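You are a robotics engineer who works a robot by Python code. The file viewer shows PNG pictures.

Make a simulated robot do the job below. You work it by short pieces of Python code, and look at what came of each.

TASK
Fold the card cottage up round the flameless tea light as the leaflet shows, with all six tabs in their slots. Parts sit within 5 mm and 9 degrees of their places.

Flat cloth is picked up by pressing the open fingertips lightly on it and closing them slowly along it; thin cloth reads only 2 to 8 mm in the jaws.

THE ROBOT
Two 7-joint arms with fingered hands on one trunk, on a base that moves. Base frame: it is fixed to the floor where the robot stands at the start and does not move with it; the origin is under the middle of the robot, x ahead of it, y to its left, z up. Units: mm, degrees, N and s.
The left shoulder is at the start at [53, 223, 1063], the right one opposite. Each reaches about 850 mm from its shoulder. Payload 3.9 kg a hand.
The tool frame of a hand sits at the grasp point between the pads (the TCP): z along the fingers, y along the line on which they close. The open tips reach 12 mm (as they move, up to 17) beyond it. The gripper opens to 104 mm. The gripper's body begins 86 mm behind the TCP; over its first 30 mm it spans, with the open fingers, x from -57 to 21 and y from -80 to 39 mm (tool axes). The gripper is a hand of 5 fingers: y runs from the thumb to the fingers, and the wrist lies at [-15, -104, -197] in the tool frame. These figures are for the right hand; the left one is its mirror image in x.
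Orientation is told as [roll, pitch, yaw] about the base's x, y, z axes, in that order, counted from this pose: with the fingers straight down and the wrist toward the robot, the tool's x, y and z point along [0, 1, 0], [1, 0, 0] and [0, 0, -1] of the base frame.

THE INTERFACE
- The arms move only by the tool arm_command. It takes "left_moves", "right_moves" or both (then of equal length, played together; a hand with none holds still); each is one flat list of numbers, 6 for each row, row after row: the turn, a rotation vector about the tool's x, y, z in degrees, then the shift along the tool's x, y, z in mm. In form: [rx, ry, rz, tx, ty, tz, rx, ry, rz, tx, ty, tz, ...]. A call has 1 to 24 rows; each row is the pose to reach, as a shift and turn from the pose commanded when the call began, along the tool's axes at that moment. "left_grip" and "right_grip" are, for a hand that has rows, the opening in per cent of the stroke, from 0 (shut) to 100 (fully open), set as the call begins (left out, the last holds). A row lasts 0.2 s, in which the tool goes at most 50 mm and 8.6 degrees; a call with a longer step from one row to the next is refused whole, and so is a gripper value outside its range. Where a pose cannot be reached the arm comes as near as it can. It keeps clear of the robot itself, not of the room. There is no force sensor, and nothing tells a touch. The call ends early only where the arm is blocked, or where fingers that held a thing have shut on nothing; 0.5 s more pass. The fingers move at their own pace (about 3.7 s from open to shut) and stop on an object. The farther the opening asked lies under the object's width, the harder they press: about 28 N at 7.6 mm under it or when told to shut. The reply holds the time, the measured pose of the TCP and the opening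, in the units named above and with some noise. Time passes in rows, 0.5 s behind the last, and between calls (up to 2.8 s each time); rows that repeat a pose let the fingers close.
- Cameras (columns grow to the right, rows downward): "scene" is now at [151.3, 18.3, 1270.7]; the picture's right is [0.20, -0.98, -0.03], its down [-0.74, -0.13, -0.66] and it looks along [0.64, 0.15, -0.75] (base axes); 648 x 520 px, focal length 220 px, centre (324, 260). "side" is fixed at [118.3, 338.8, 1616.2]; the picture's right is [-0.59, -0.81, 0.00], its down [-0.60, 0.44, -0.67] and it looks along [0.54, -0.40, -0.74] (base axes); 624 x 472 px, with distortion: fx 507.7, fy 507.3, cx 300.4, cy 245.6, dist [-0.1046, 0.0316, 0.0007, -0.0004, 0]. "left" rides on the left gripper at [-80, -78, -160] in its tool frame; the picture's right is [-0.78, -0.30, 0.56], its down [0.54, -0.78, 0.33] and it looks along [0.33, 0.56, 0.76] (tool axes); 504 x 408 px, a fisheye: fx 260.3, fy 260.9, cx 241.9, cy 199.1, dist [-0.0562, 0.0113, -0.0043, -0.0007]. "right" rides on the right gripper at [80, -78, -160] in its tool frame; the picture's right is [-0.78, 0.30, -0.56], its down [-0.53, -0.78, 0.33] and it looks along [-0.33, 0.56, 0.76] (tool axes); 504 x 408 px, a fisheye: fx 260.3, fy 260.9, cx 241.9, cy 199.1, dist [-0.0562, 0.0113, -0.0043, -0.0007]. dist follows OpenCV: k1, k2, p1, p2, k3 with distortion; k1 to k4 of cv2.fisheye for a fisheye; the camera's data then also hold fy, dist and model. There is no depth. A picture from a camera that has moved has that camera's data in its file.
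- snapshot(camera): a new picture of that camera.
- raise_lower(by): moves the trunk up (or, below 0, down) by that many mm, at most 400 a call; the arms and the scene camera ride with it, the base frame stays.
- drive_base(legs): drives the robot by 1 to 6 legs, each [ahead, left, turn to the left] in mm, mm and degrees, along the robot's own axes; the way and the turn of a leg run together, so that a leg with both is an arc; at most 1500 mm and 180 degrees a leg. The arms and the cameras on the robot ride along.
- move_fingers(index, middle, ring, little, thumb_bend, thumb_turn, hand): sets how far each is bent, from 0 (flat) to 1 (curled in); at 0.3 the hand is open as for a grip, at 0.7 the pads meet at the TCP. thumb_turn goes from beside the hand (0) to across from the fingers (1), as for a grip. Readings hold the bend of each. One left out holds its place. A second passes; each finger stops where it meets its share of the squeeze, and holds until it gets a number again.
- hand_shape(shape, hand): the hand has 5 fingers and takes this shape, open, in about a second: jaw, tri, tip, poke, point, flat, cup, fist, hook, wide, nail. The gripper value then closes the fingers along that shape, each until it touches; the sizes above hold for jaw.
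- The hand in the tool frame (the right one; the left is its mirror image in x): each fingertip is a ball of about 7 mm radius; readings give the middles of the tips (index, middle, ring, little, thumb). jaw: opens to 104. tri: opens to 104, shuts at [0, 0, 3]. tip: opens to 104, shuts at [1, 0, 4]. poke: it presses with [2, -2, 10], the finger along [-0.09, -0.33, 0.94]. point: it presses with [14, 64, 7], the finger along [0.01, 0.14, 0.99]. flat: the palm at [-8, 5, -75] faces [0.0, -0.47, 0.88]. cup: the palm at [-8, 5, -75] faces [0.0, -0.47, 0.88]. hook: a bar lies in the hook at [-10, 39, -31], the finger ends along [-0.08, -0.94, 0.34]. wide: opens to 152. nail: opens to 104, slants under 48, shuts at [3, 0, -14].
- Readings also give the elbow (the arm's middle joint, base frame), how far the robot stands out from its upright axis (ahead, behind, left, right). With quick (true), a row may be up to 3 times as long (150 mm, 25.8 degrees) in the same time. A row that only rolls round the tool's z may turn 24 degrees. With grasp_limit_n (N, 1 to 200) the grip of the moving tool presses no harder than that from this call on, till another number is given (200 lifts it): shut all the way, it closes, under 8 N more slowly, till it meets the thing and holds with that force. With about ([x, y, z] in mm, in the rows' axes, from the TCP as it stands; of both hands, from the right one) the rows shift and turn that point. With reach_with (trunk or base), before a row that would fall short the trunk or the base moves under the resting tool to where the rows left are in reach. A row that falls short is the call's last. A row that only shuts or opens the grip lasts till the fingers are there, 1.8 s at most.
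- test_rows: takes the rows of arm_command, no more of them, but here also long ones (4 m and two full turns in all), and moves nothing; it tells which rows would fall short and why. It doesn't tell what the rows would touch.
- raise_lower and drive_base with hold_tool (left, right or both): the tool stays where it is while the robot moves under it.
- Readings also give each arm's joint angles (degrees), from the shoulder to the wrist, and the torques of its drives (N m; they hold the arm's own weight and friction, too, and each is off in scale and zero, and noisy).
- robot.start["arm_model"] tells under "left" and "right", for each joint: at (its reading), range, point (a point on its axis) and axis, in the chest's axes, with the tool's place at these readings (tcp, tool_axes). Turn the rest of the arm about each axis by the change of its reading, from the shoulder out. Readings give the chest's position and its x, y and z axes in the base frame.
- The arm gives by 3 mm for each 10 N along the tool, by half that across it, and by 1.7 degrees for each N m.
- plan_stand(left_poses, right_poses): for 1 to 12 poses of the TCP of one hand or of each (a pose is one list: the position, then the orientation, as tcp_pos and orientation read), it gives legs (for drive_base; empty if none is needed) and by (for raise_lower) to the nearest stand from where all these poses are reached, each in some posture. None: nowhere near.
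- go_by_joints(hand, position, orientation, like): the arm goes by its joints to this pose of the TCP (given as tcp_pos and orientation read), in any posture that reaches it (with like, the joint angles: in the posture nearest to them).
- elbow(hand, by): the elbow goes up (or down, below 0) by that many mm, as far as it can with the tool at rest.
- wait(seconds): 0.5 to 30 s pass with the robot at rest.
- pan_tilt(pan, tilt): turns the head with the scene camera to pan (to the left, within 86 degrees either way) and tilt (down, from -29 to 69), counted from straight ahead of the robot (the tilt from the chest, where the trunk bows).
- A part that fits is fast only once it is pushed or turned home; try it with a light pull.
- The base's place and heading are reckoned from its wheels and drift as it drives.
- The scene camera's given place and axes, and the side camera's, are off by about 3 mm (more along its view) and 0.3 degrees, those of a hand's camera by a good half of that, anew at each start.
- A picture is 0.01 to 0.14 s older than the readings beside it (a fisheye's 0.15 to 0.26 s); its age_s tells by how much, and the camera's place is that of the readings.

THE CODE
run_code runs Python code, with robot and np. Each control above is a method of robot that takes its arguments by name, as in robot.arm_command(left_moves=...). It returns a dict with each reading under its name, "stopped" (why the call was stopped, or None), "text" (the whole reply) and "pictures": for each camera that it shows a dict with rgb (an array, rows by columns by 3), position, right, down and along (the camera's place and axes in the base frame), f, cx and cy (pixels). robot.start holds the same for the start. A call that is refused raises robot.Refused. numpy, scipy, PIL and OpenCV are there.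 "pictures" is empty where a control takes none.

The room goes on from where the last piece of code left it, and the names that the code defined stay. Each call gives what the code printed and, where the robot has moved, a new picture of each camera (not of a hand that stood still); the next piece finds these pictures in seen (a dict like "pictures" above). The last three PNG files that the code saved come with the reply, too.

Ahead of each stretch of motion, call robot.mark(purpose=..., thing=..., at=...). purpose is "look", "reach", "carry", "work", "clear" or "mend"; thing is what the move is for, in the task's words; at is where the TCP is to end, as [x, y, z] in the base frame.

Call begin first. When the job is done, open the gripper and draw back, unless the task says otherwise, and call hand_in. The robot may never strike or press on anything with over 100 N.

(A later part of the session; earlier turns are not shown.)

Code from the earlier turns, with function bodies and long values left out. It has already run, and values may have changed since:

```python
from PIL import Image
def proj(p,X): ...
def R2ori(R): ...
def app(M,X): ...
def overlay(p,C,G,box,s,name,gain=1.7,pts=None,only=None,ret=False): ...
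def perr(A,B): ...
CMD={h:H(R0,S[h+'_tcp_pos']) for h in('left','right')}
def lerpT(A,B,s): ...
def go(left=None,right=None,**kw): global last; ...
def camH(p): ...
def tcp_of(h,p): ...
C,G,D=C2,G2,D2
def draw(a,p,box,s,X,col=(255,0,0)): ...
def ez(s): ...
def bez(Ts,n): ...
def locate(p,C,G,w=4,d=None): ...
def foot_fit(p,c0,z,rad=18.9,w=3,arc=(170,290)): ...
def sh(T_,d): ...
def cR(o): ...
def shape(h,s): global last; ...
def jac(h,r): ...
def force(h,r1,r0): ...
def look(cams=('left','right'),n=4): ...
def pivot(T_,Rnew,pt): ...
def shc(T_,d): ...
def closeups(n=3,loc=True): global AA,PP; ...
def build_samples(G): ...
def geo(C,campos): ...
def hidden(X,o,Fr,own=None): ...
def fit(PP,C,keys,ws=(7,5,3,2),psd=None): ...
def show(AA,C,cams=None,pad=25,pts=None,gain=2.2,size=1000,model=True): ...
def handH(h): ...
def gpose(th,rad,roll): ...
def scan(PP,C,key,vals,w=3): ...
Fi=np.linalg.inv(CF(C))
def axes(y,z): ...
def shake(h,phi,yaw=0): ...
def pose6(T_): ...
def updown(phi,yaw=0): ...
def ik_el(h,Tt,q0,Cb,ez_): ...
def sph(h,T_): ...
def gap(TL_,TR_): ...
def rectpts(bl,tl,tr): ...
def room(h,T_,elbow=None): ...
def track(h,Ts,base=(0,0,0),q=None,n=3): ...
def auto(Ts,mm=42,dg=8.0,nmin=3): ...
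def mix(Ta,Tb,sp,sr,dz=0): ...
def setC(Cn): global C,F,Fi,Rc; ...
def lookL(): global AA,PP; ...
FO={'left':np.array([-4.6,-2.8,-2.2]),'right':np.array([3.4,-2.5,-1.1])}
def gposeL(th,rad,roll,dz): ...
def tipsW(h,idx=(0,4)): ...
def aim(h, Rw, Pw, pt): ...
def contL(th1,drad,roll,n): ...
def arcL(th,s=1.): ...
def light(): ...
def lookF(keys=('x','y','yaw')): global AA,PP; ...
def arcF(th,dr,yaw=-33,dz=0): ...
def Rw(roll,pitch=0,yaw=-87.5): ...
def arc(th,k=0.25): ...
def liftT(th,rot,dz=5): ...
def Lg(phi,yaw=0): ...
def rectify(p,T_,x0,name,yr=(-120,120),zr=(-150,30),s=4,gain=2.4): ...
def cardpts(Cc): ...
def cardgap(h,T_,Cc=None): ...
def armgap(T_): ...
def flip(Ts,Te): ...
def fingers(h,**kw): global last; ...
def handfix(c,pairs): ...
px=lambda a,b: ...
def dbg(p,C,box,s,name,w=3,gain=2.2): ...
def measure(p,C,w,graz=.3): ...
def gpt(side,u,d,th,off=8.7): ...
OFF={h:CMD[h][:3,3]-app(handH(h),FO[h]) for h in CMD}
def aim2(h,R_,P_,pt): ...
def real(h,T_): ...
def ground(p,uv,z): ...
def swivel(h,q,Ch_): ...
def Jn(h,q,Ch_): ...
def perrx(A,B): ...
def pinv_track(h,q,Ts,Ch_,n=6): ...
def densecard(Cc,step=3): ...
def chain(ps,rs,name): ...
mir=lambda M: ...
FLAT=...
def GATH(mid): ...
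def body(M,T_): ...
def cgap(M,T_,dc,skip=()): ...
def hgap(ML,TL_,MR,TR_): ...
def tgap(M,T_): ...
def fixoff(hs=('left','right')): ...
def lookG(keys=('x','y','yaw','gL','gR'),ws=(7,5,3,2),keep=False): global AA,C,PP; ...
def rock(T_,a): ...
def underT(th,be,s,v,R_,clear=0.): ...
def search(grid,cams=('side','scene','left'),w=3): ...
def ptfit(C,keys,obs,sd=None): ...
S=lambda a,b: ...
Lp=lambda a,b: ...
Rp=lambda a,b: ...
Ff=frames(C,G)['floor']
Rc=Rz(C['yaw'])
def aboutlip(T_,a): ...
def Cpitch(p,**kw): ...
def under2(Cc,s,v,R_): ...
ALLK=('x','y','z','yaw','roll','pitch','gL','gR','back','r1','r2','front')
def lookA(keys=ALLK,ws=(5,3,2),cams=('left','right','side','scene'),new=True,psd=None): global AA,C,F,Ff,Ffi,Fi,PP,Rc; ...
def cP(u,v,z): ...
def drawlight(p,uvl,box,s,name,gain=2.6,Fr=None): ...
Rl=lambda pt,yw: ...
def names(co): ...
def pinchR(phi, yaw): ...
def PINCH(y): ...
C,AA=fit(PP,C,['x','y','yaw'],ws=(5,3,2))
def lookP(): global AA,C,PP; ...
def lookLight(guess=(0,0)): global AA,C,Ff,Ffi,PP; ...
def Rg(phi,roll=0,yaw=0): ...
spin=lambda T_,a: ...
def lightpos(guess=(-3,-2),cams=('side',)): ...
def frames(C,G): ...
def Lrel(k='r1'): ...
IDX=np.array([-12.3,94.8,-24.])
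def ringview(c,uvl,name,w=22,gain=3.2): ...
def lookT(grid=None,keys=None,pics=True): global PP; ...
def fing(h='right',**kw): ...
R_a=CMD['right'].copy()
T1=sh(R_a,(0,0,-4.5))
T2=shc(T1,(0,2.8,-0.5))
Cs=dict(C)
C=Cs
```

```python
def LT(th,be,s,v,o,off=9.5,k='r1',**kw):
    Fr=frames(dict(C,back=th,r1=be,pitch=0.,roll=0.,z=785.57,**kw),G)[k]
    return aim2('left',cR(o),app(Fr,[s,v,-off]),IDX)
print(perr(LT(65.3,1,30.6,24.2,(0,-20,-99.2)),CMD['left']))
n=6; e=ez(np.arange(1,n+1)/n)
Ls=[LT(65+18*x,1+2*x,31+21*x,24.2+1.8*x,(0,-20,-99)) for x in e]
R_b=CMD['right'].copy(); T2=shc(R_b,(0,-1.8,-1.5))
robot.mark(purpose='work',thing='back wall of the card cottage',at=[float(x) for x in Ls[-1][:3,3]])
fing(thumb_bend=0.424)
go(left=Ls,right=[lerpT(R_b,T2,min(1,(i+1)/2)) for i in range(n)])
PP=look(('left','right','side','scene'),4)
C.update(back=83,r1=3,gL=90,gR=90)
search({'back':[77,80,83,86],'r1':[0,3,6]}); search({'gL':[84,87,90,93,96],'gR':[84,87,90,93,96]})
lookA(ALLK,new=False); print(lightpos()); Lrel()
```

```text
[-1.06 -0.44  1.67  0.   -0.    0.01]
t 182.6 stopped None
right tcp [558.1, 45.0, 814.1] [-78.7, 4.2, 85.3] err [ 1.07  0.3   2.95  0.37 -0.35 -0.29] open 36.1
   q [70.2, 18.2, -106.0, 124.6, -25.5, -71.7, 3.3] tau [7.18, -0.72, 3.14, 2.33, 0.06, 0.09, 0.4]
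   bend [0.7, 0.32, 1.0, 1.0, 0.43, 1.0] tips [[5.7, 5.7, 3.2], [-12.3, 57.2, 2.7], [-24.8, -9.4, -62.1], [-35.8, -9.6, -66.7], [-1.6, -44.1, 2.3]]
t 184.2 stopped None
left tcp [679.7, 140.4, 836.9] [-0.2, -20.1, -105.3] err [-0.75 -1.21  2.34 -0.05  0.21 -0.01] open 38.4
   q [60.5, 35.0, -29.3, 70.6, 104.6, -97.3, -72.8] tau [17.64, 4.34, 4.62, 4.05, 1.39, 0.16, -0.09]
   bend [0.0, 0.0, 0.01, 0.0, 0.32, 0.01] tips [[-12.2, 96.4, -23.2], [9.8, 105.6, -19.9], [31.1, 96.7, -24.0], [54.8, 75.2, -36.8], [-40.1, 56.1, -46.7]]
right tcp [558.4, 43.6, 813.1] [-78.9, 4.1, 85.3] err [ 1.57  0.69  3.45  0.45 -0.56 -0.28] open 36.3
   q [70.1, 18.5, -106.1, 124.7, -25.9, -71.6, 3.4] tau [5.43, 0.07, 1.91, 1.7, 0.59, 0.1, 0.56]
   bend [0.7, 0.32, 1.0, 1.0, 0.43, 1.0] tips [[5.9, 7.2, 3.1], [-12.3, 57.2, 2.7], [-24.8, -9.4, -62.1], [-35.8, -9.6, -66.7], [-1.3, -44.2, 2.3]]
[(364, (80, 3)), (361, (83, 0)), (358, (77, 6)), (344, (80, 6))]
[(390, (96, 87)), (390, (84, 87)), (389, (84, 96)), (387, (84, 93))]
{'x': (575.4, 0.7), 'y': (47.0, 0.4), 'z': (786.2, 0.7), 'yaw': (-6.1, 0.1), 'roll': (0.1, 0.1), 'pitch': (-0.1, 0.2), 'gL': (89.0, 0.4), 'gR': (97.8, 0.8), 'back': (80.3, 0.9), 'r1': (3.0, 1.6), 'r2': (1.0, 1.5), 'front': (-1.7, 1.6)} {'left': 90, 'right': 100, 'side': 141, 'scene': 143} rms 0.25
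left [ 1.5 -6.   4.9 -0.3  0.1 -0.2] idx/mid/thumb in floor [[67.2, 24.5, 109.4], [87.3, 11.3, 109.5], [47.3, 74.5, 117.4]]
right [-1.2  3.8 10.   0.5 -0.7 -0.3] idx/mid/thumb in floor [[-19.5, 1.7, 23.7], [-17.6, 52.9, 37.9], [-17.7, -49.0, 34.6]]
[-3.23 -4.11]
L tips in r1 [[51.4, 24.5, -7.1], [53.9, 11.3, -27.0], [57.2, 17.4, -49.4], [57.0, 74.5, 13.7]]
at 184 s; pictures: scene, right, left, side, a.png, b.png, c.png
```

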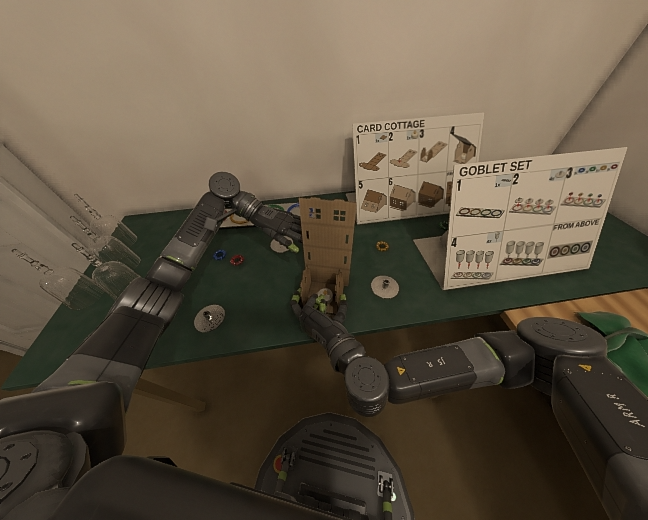

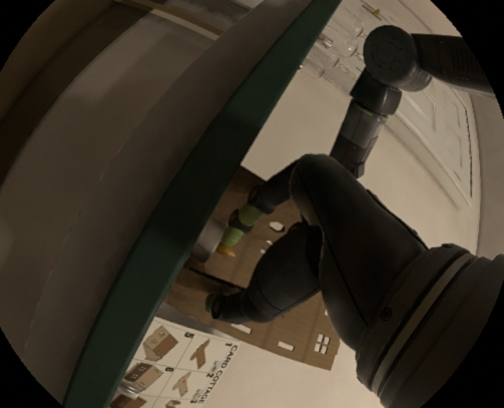

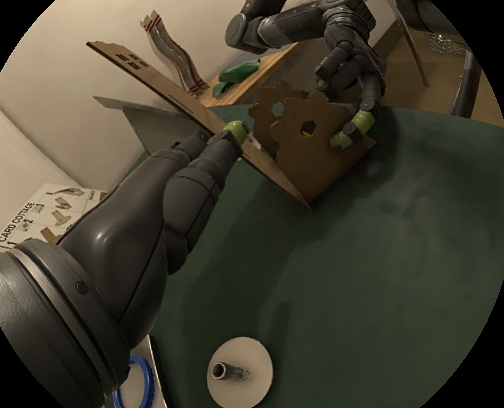

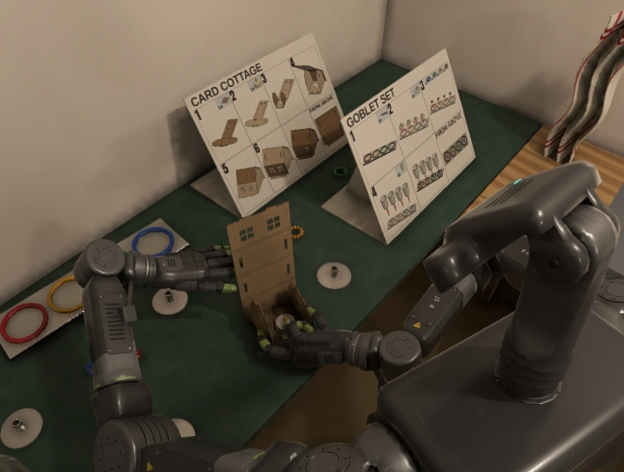

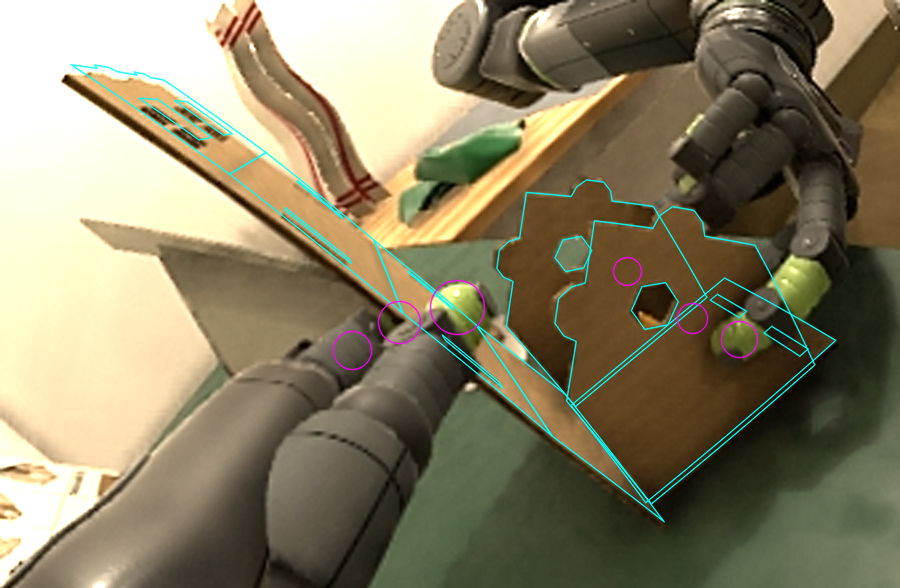

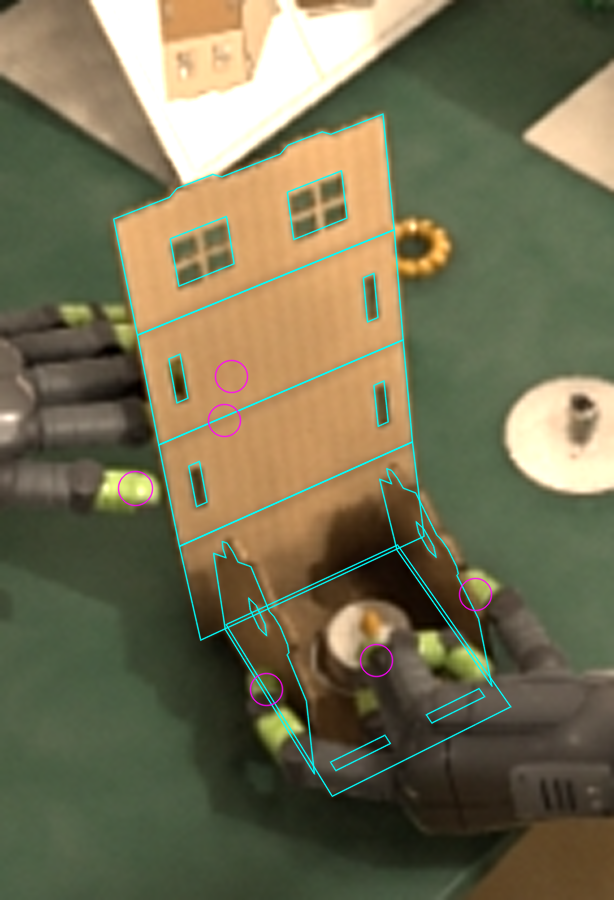

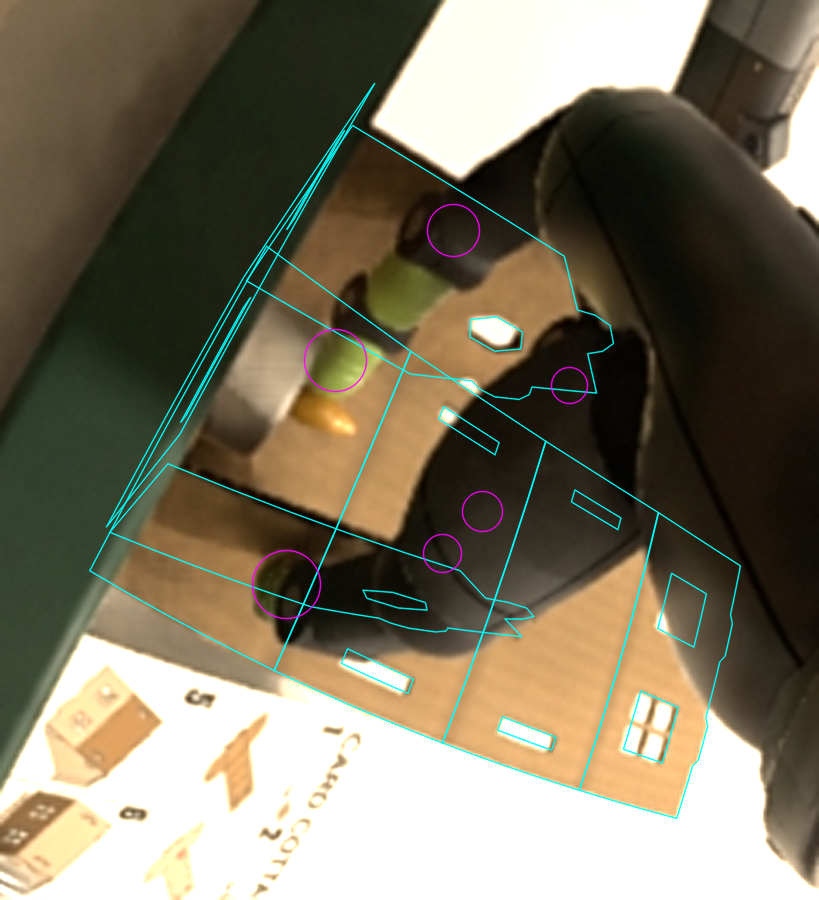

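```python
def zoom(c,P,w,name,Cc=None,gain=2.6,size=900,hh=None):
    p=AA[c]; u=proj(p,app(Ff,P)); hh=hh or w; b=(int(u[0])-w,int(u[1])-hh,int(u[0])+w,int(u[1])+hh); s=size/2/w
    a=overlay(p,None,G,b,s,name,gain,ret=True); b2=overlay(p,Cc or C,G,b,s,name,gain,ret=True)
    Image.fromarray(np.hstack([a,b2])).save(name)
zoom('scene',[0,0,60],30,'a.png'); zoom('side',[0,0,60],45,'b.png'); zoom('right',[0,0,50],70,'c.png')
print(D)
```

```text
{'side': array([ 0.94,  2.08,  4.44, -0.15,  0.04, -0.03]), 'scene': array([ 0.54, -0.55, -3.76,  0.01, -0.05,  0.1 ]), 'left': array([-2.  ,  0.  ,  0.8 ,  0.  , -0.15,  0.03]), 'right': array([ 4.96,  1.55, -1.14,  0.07, -0.02, -0.03])}
at 184 s; pictures: a.png, b.png, c.png
```

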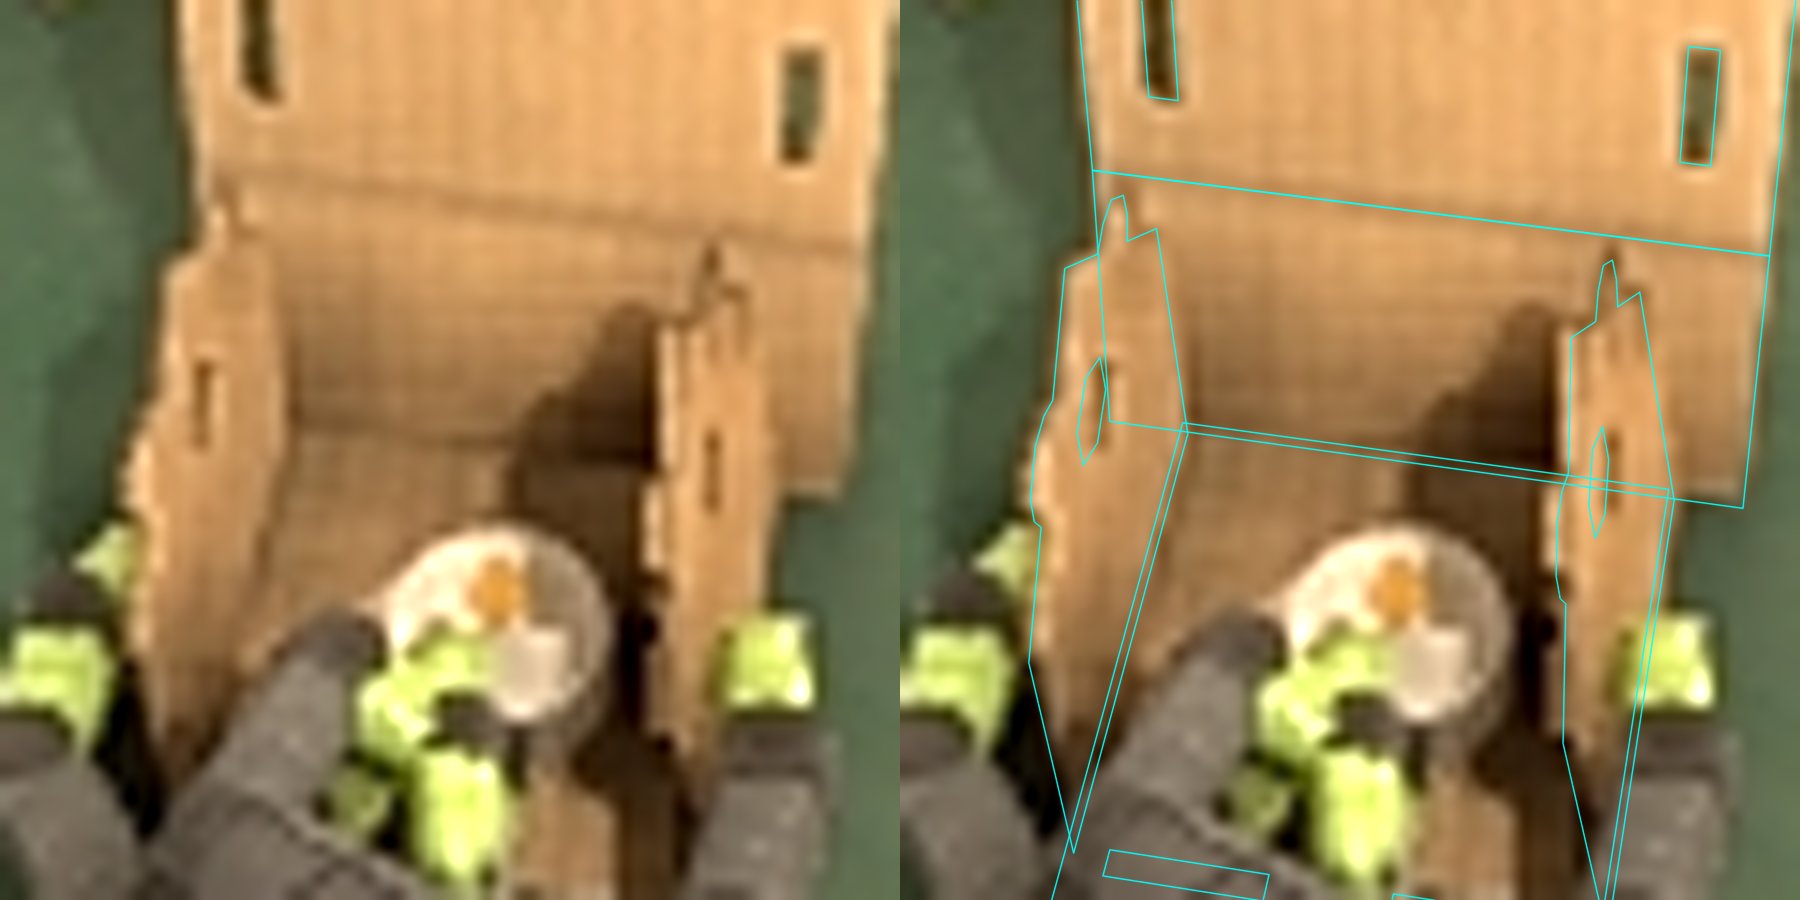

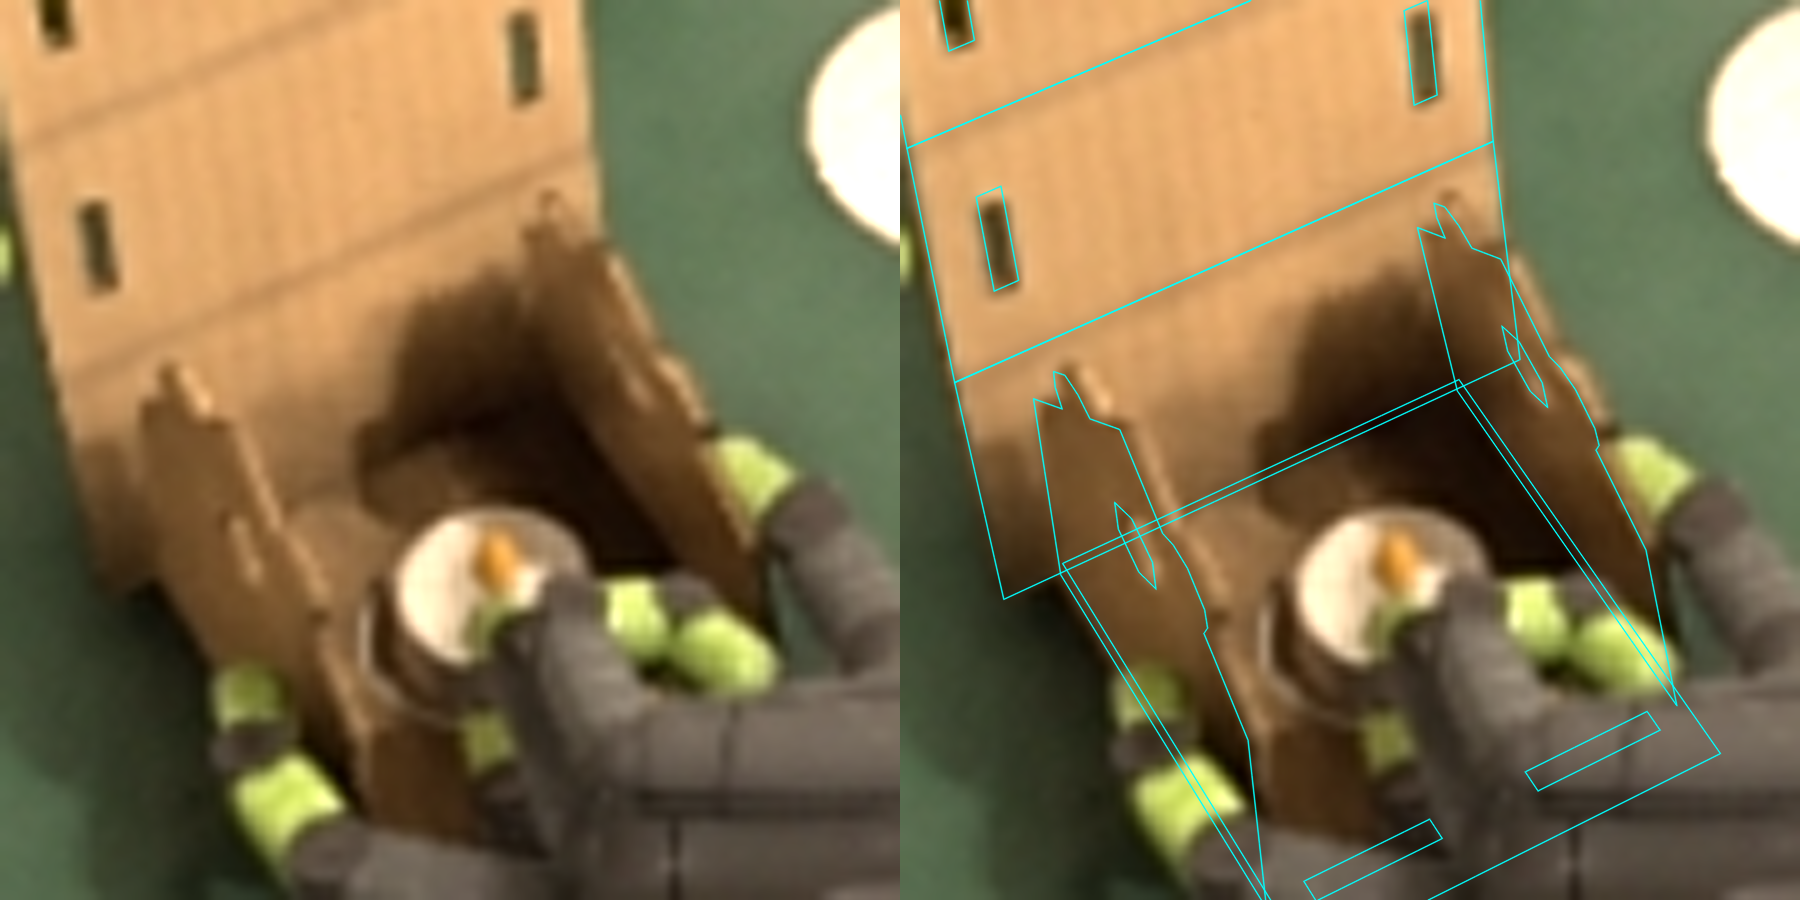

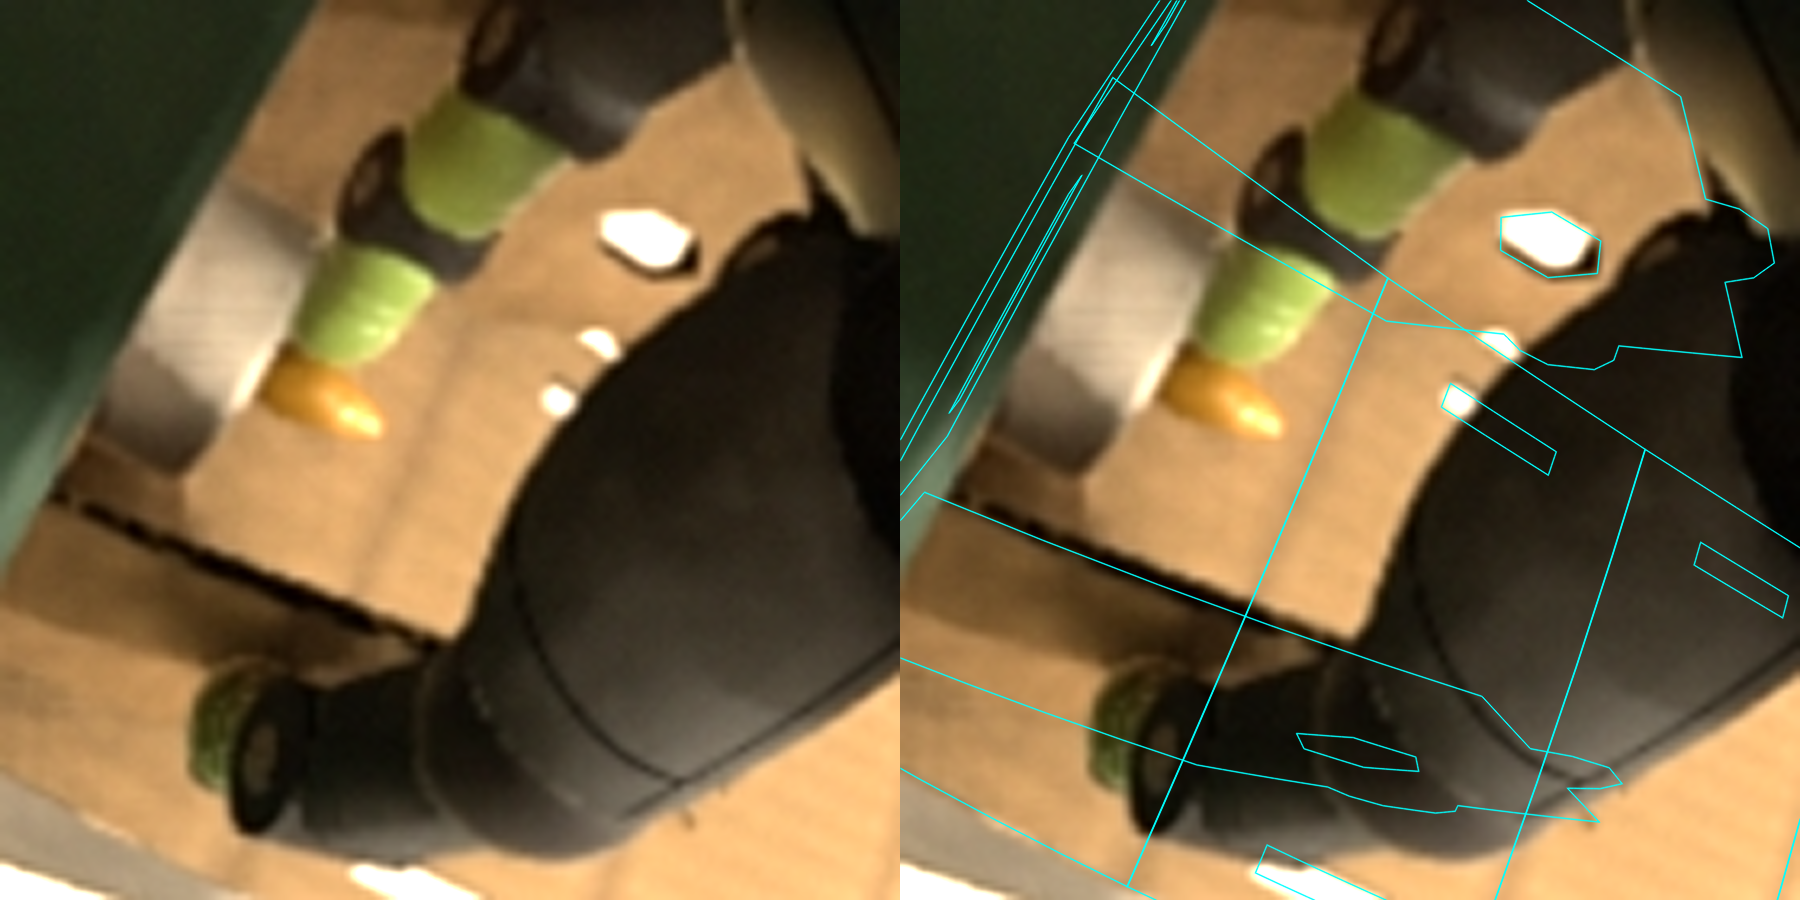

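```python
fing(index=0.675,middle=0.32,thumb_bend=0.388)
def lookS(grids=(),z=True):
    global PP
    PP=look(('left','right','side','scene'),4)
    for g in grids: search(g)
    lookA(ALLK,new=False); print('light',lightpos()); Lrel()
    if z: zoom('scene',[0,0,60],30,'a.png',size=700); zoom('side',[0,0,60],45,'b.png',size=700); zoom('right',[0,0,50],75,'c.png',size=700)
GG={'gL':[81,84,87,90,93,96],'gR':[78,81,84,87,90,93,96]}
lookS([GG])
```

```text
t 185.5 stopped None
right tcp [558.5, 44.4, 814.3] [-78.7, 4.0, 85.5] err [ 1.67  1.49  4.65  0.57 -0.36 -0.09] open 43.4
   q [70.0, 18.6, -106.1, 124.7, -26.0, -71.4, 3.5] tau [6.01, -0.25, 2.55, 1.21, 0.38, -0.16, 0.46]
   bend [0.69, 0.3, 1.0, 1.0, 0.4, 0.99] tips [[6.4, 9.1, 3.7], [-12.1, 58.4, 3.8], [-24.8, -9.4, -62.1], [-35.8, -9.6, -66.7], [0.0, -48.1, 2.0]]
[(452, (81, 87)), (447, (84, 87)), (446, (81, 84)), (441, (84, 84))]
{'x': (576.6, 0.6), 'y': (46.6, 0.4), 'z': (786.2, 0.7), 'yaw': (-6.0, 0.1), 'roll': (0.1, 0.1), 'pitch': (-0.1, 0.2), 'gL': (84.6, 0.3), 'gR': (90.8, 0.6), 'back': (81.6, 0.8), 'r1': (1.3, 1.5), 'r2': (1.3, 1.5), 'front': (-0.7, 1.5)} {'left': 82, 'right': 100, 'side': 173, 'scene': 156} rms 0.27
left [ 1.2 -4.2  5.7 -0.4  0.2 -0.2] idx/mid/thumb in floor [[65.6, 26.9, 110.9], [85.7, 13.2, 110.4], [45.7, 76.4, 118.3]]
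right [-0.7  3.8  9.1  0.6 -0.4 -0.3] idx/mid/thumb in floor [[-19.8, 3.9, 22.1], [-17.2, 54.5, 36.6], [-18.9, -52.6, 32.7]]
light [-3.7  -4.22]
L tips in r1 [[52.7, 26.9, -6.3], [54.7, 13.2, -26.3], [58.2, 19.3, -48.7], [57.6, 76.4, 14.3]]
at 186 s; pictures: scene, right, side, a.png, b.png, c.png
```

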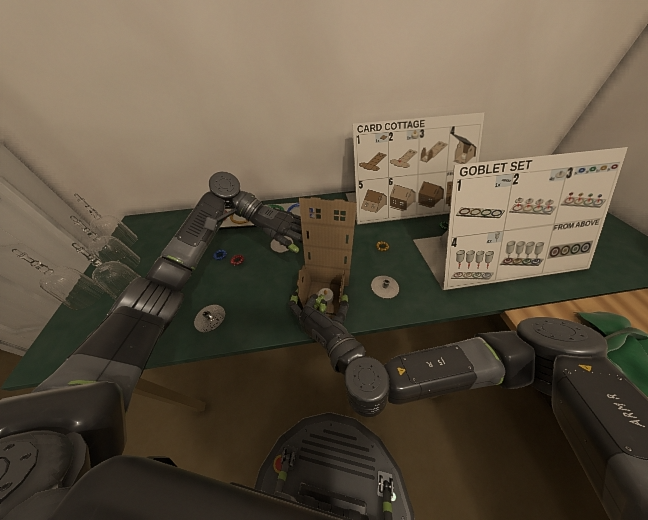

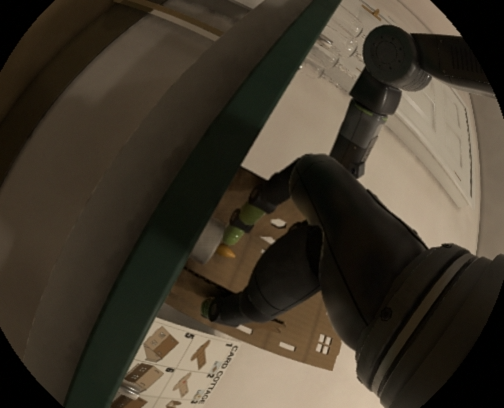

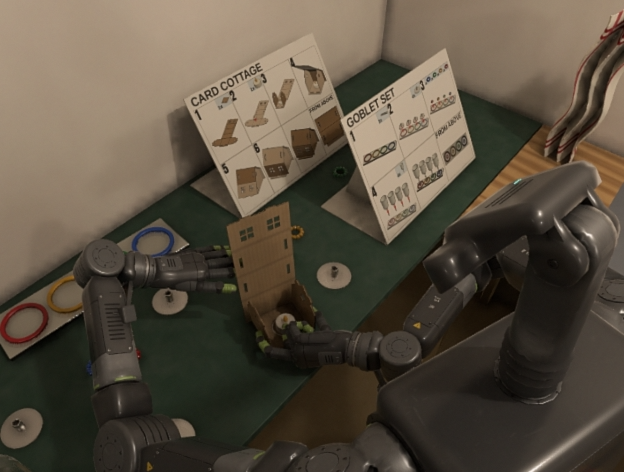

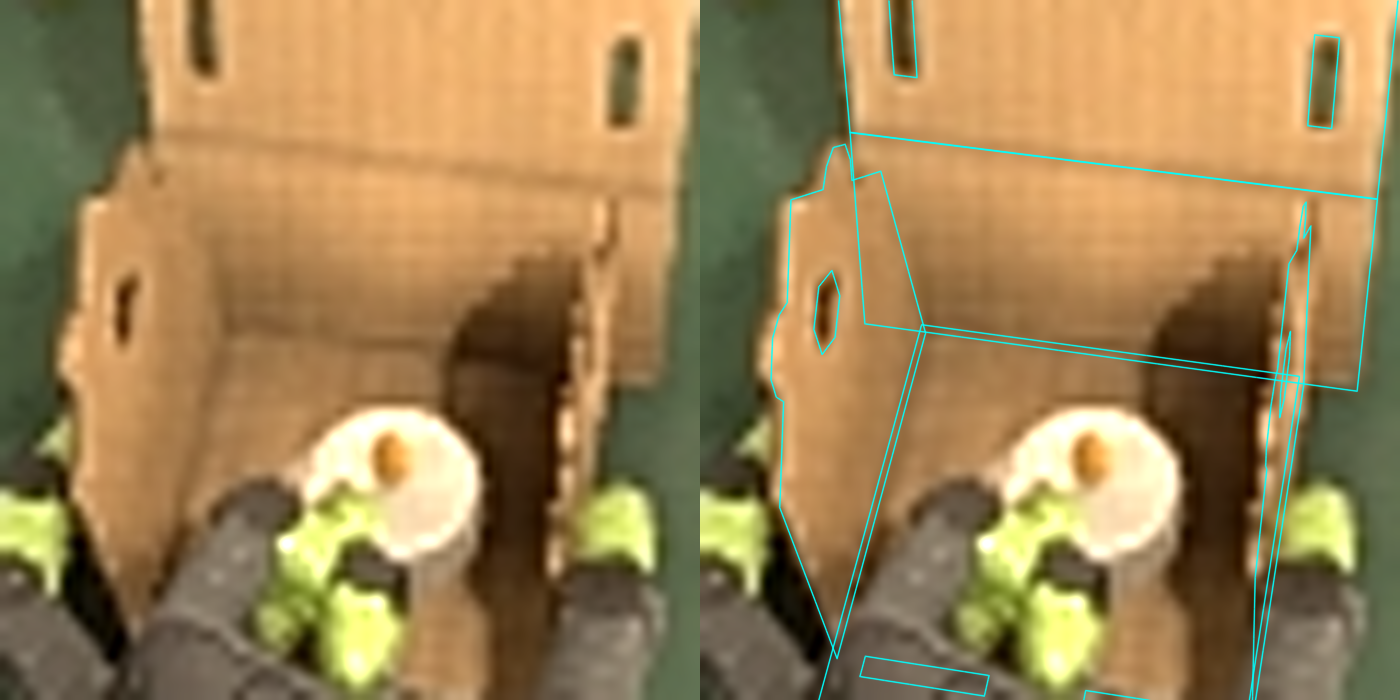

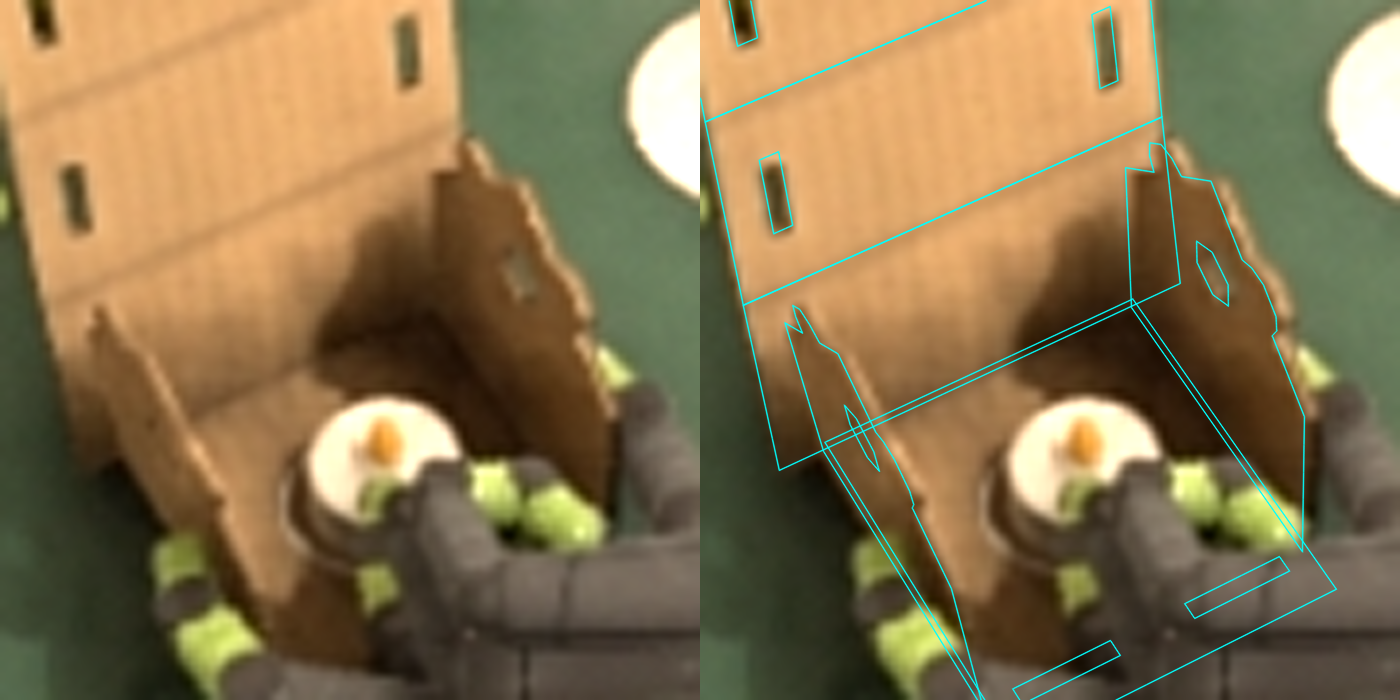

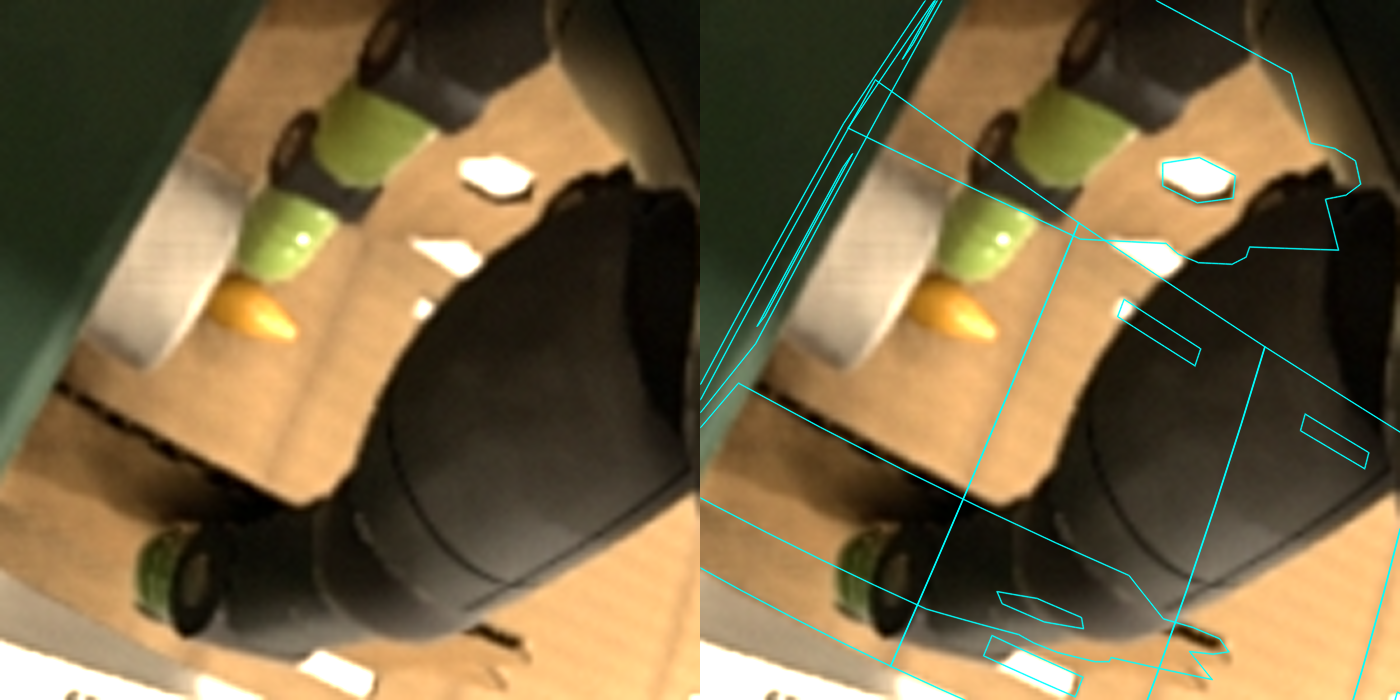

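```python
fing(index=0.66,middle=0.334)
lookS([GG])
```

```text
t 187.0 stopped None
right tcp [557.9, 43.6, 814.1] [-78.7, 3.9, 85.6] err [ 1.07  0.69  4.45  0.67 -0.37  0.01] open 47.6
   q [70.0, 18.6, -106.1, 124.7, -26.0, -71.4, 3.5] tau [5.79, 0.97, 1.92, 1.0, 0.55, -0.33, 0.53]
   bend [0.69, 0.28, 1.0, 1.0, 0.37, 1.0] tips [[6.8, 7.8, 4.2], [-13.0, 63.4, 3.1], [-24.8, -9.4, -62.1], [-35.8, -9.6, -66.7], [-2.4, -53.6, 1.8]]
[(446, (81, 87)), (431, (84, 87)), (431, (81, 84)), (419, (81, 81))]
{'x': (576.5, 0.6), 'y': (46.9, 0.4), 'z': (785.9, 0.7), 'yaw': (-6.2, 0.1), 'roll': (0.1, 0.1), 'pitch': (-0.0, 0.2), 'gL': (87.4, 0.4), 'gR': (86.6, 0.3), 'back': (81.8, 0.7), 'r1': (1.4, 1.5), 'r2': (1.1, 1.5), 'front': (-1.5, 1.5)} {'left': 73, 'right': 98, 'side': 183, 'scene': 140} rms 0.26
left [ 1.  -6.   5.9 -0.4  0.1 -0.2] idx/mid/thumb in floor [[65.5, 25.0, 111.5], [85.6, 11.3, 111.0], [45.5, 74.4, 118.8]]
right [-0.4  4.   9.3  0.6 -0.4 -0.1] idx/mid/thumb in floor [[-18.9, 2.5, 22.1], [-17.8, 59.4, 37.7], [-17.7, -58.1, 35.9]]
light [-3.65 -6.01]
L tips in r1 [[53.3, 25.0, -6.6], [55.2, 11.3, -26.6], [58.6, 17.5, -49.0], [58.1, 74.4, 14.2]]
at 187 s; pictures: scene, side, a.png, b.png, c.png
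```

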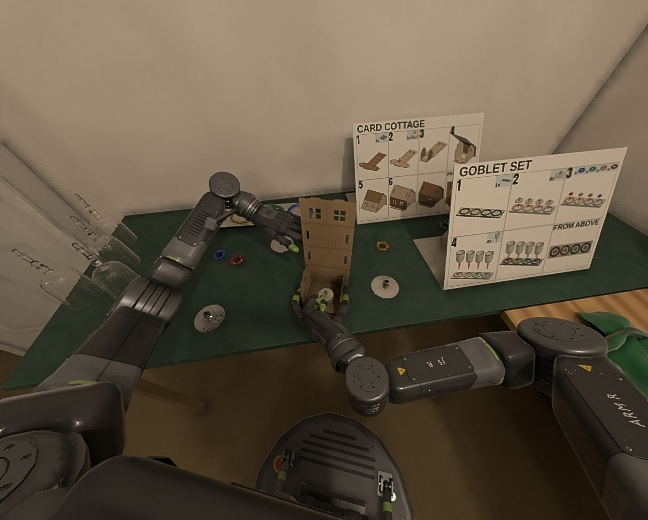

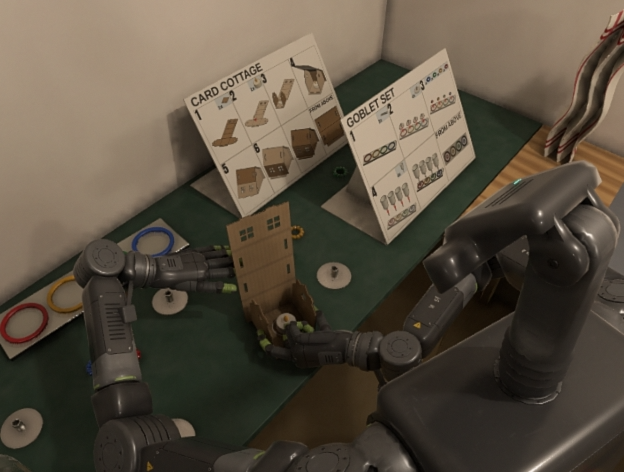

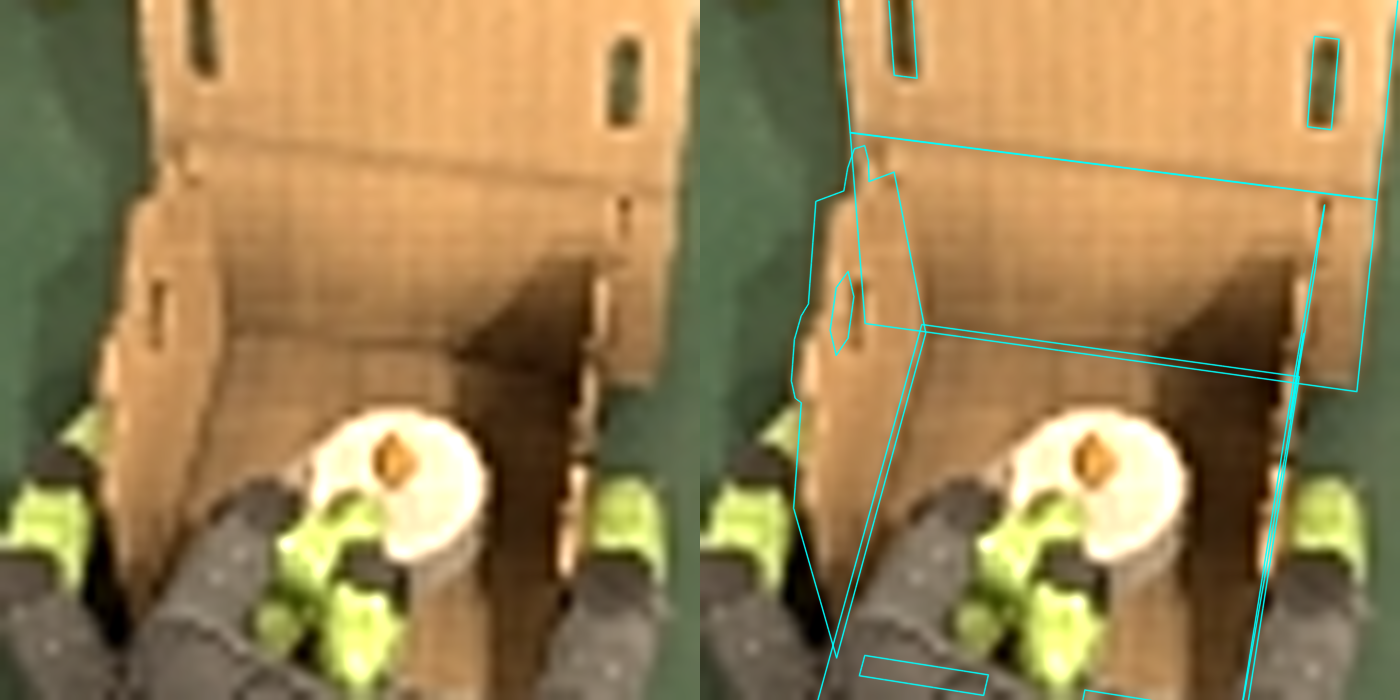

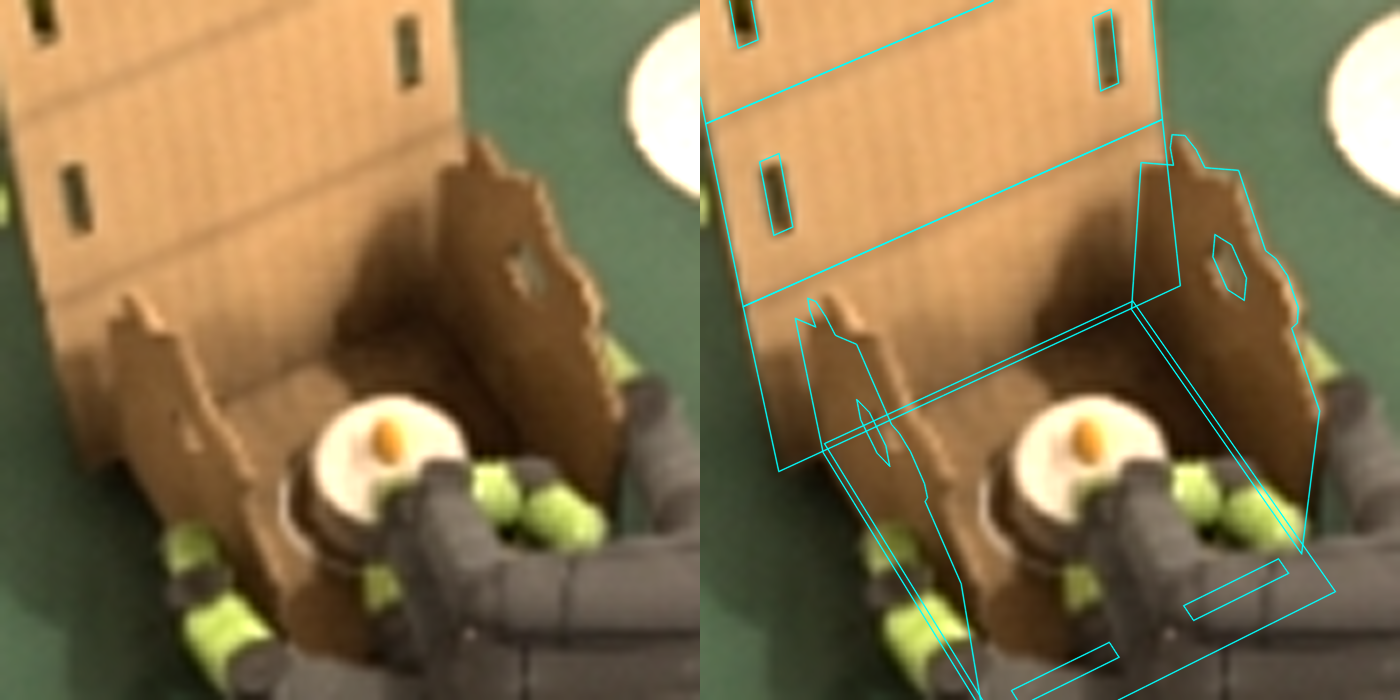

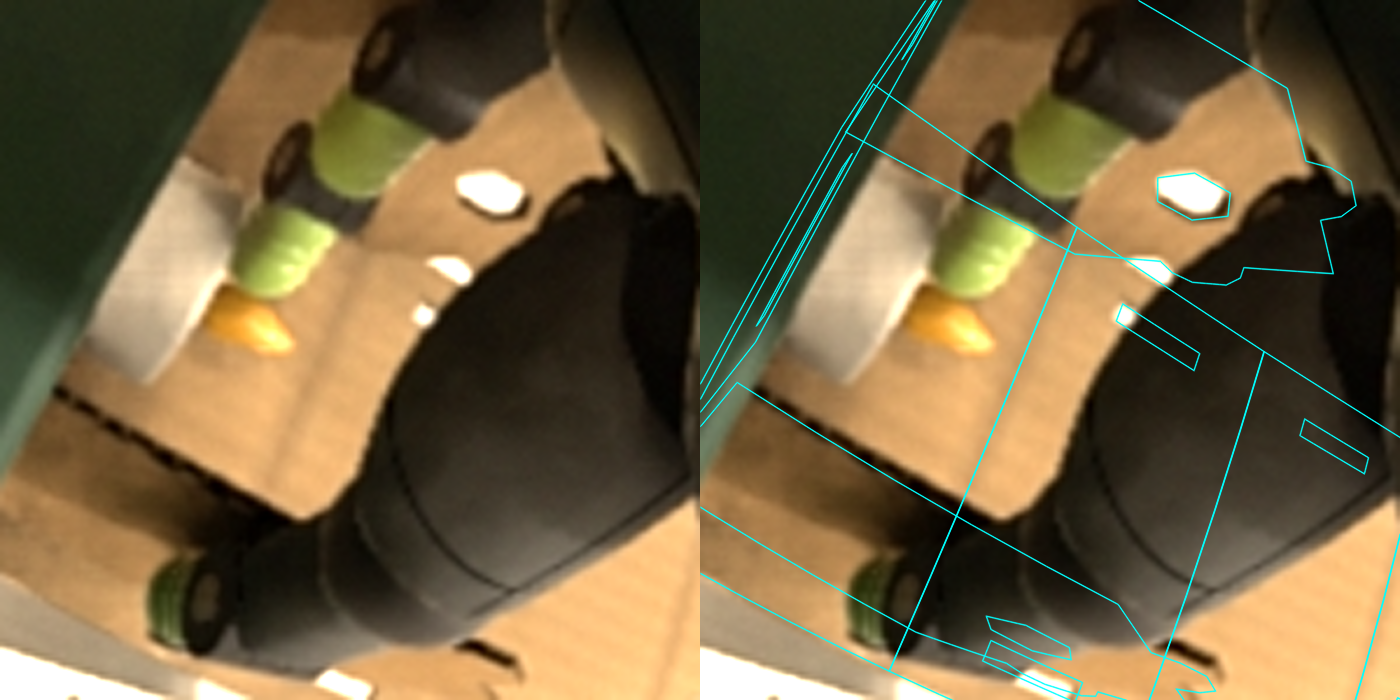

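```python
for i in range(4):
    r=robot.snapshot(camera='side'); print(list(r.keys()) if i==0 else '', r.get('time'), r.get('right_bend'), r['pictures']['side'].get('age_s'))
print(r['text'])
lookS([GG])
```

```text
['stopped', 'text', 'taken', 'pictures'] None None 0.087
 None None 0.087
 None None 0.087
 None None 0.087
taken
[(438, (81, 87)), (432, (81, 84)), (430, (84, 87)), (425, (84, 84))]
{'x': (576.6, 0.6), 'y': (46.9, 0.4), 'z': (785.9, 0.7), 'yaw': (-6.1, 0.1), 'roll': (0.1, 0.1), 'pitch': (-0.1, 0.2), 'gL': (87.3, 0.4), 'gR': (86.5, 0.3), 'back': (81.8, 0.7), 'r1': (1.2, 1.5), 'r2': (1.2, 1.5), 'front': (-1.4, 1.5)} {'left': 77, 'right': 101, 'side': 182, 'scene': 140} rms 0.26
left [ 1.  -6.   5.9 -0.4  0.1 -0.2] idx/mid/thumb in floor [[65.7, 25.0, 111.4], [85.8, 11.3, 110.9], [45.7, 74.4, 118.8]]
right [-0.6  4.   9.1  0.6 -0.4 -0.1] idx/mid/thumb in floor [[-19.2, 2.5, 22.0], [-18.0, 59.4, 37.6], [-18.1, -58.1, 35.9]]
light [-3.68 -6.  ]
L tips in r1 [[53.2, 25.0, -6.7], [55.2, 11.3, -26.8], [58.6, 17.4, -49.1], [58.1, 74.4, 14.0]]
at 187 s; pictures: a.png, b.png, c.png
```

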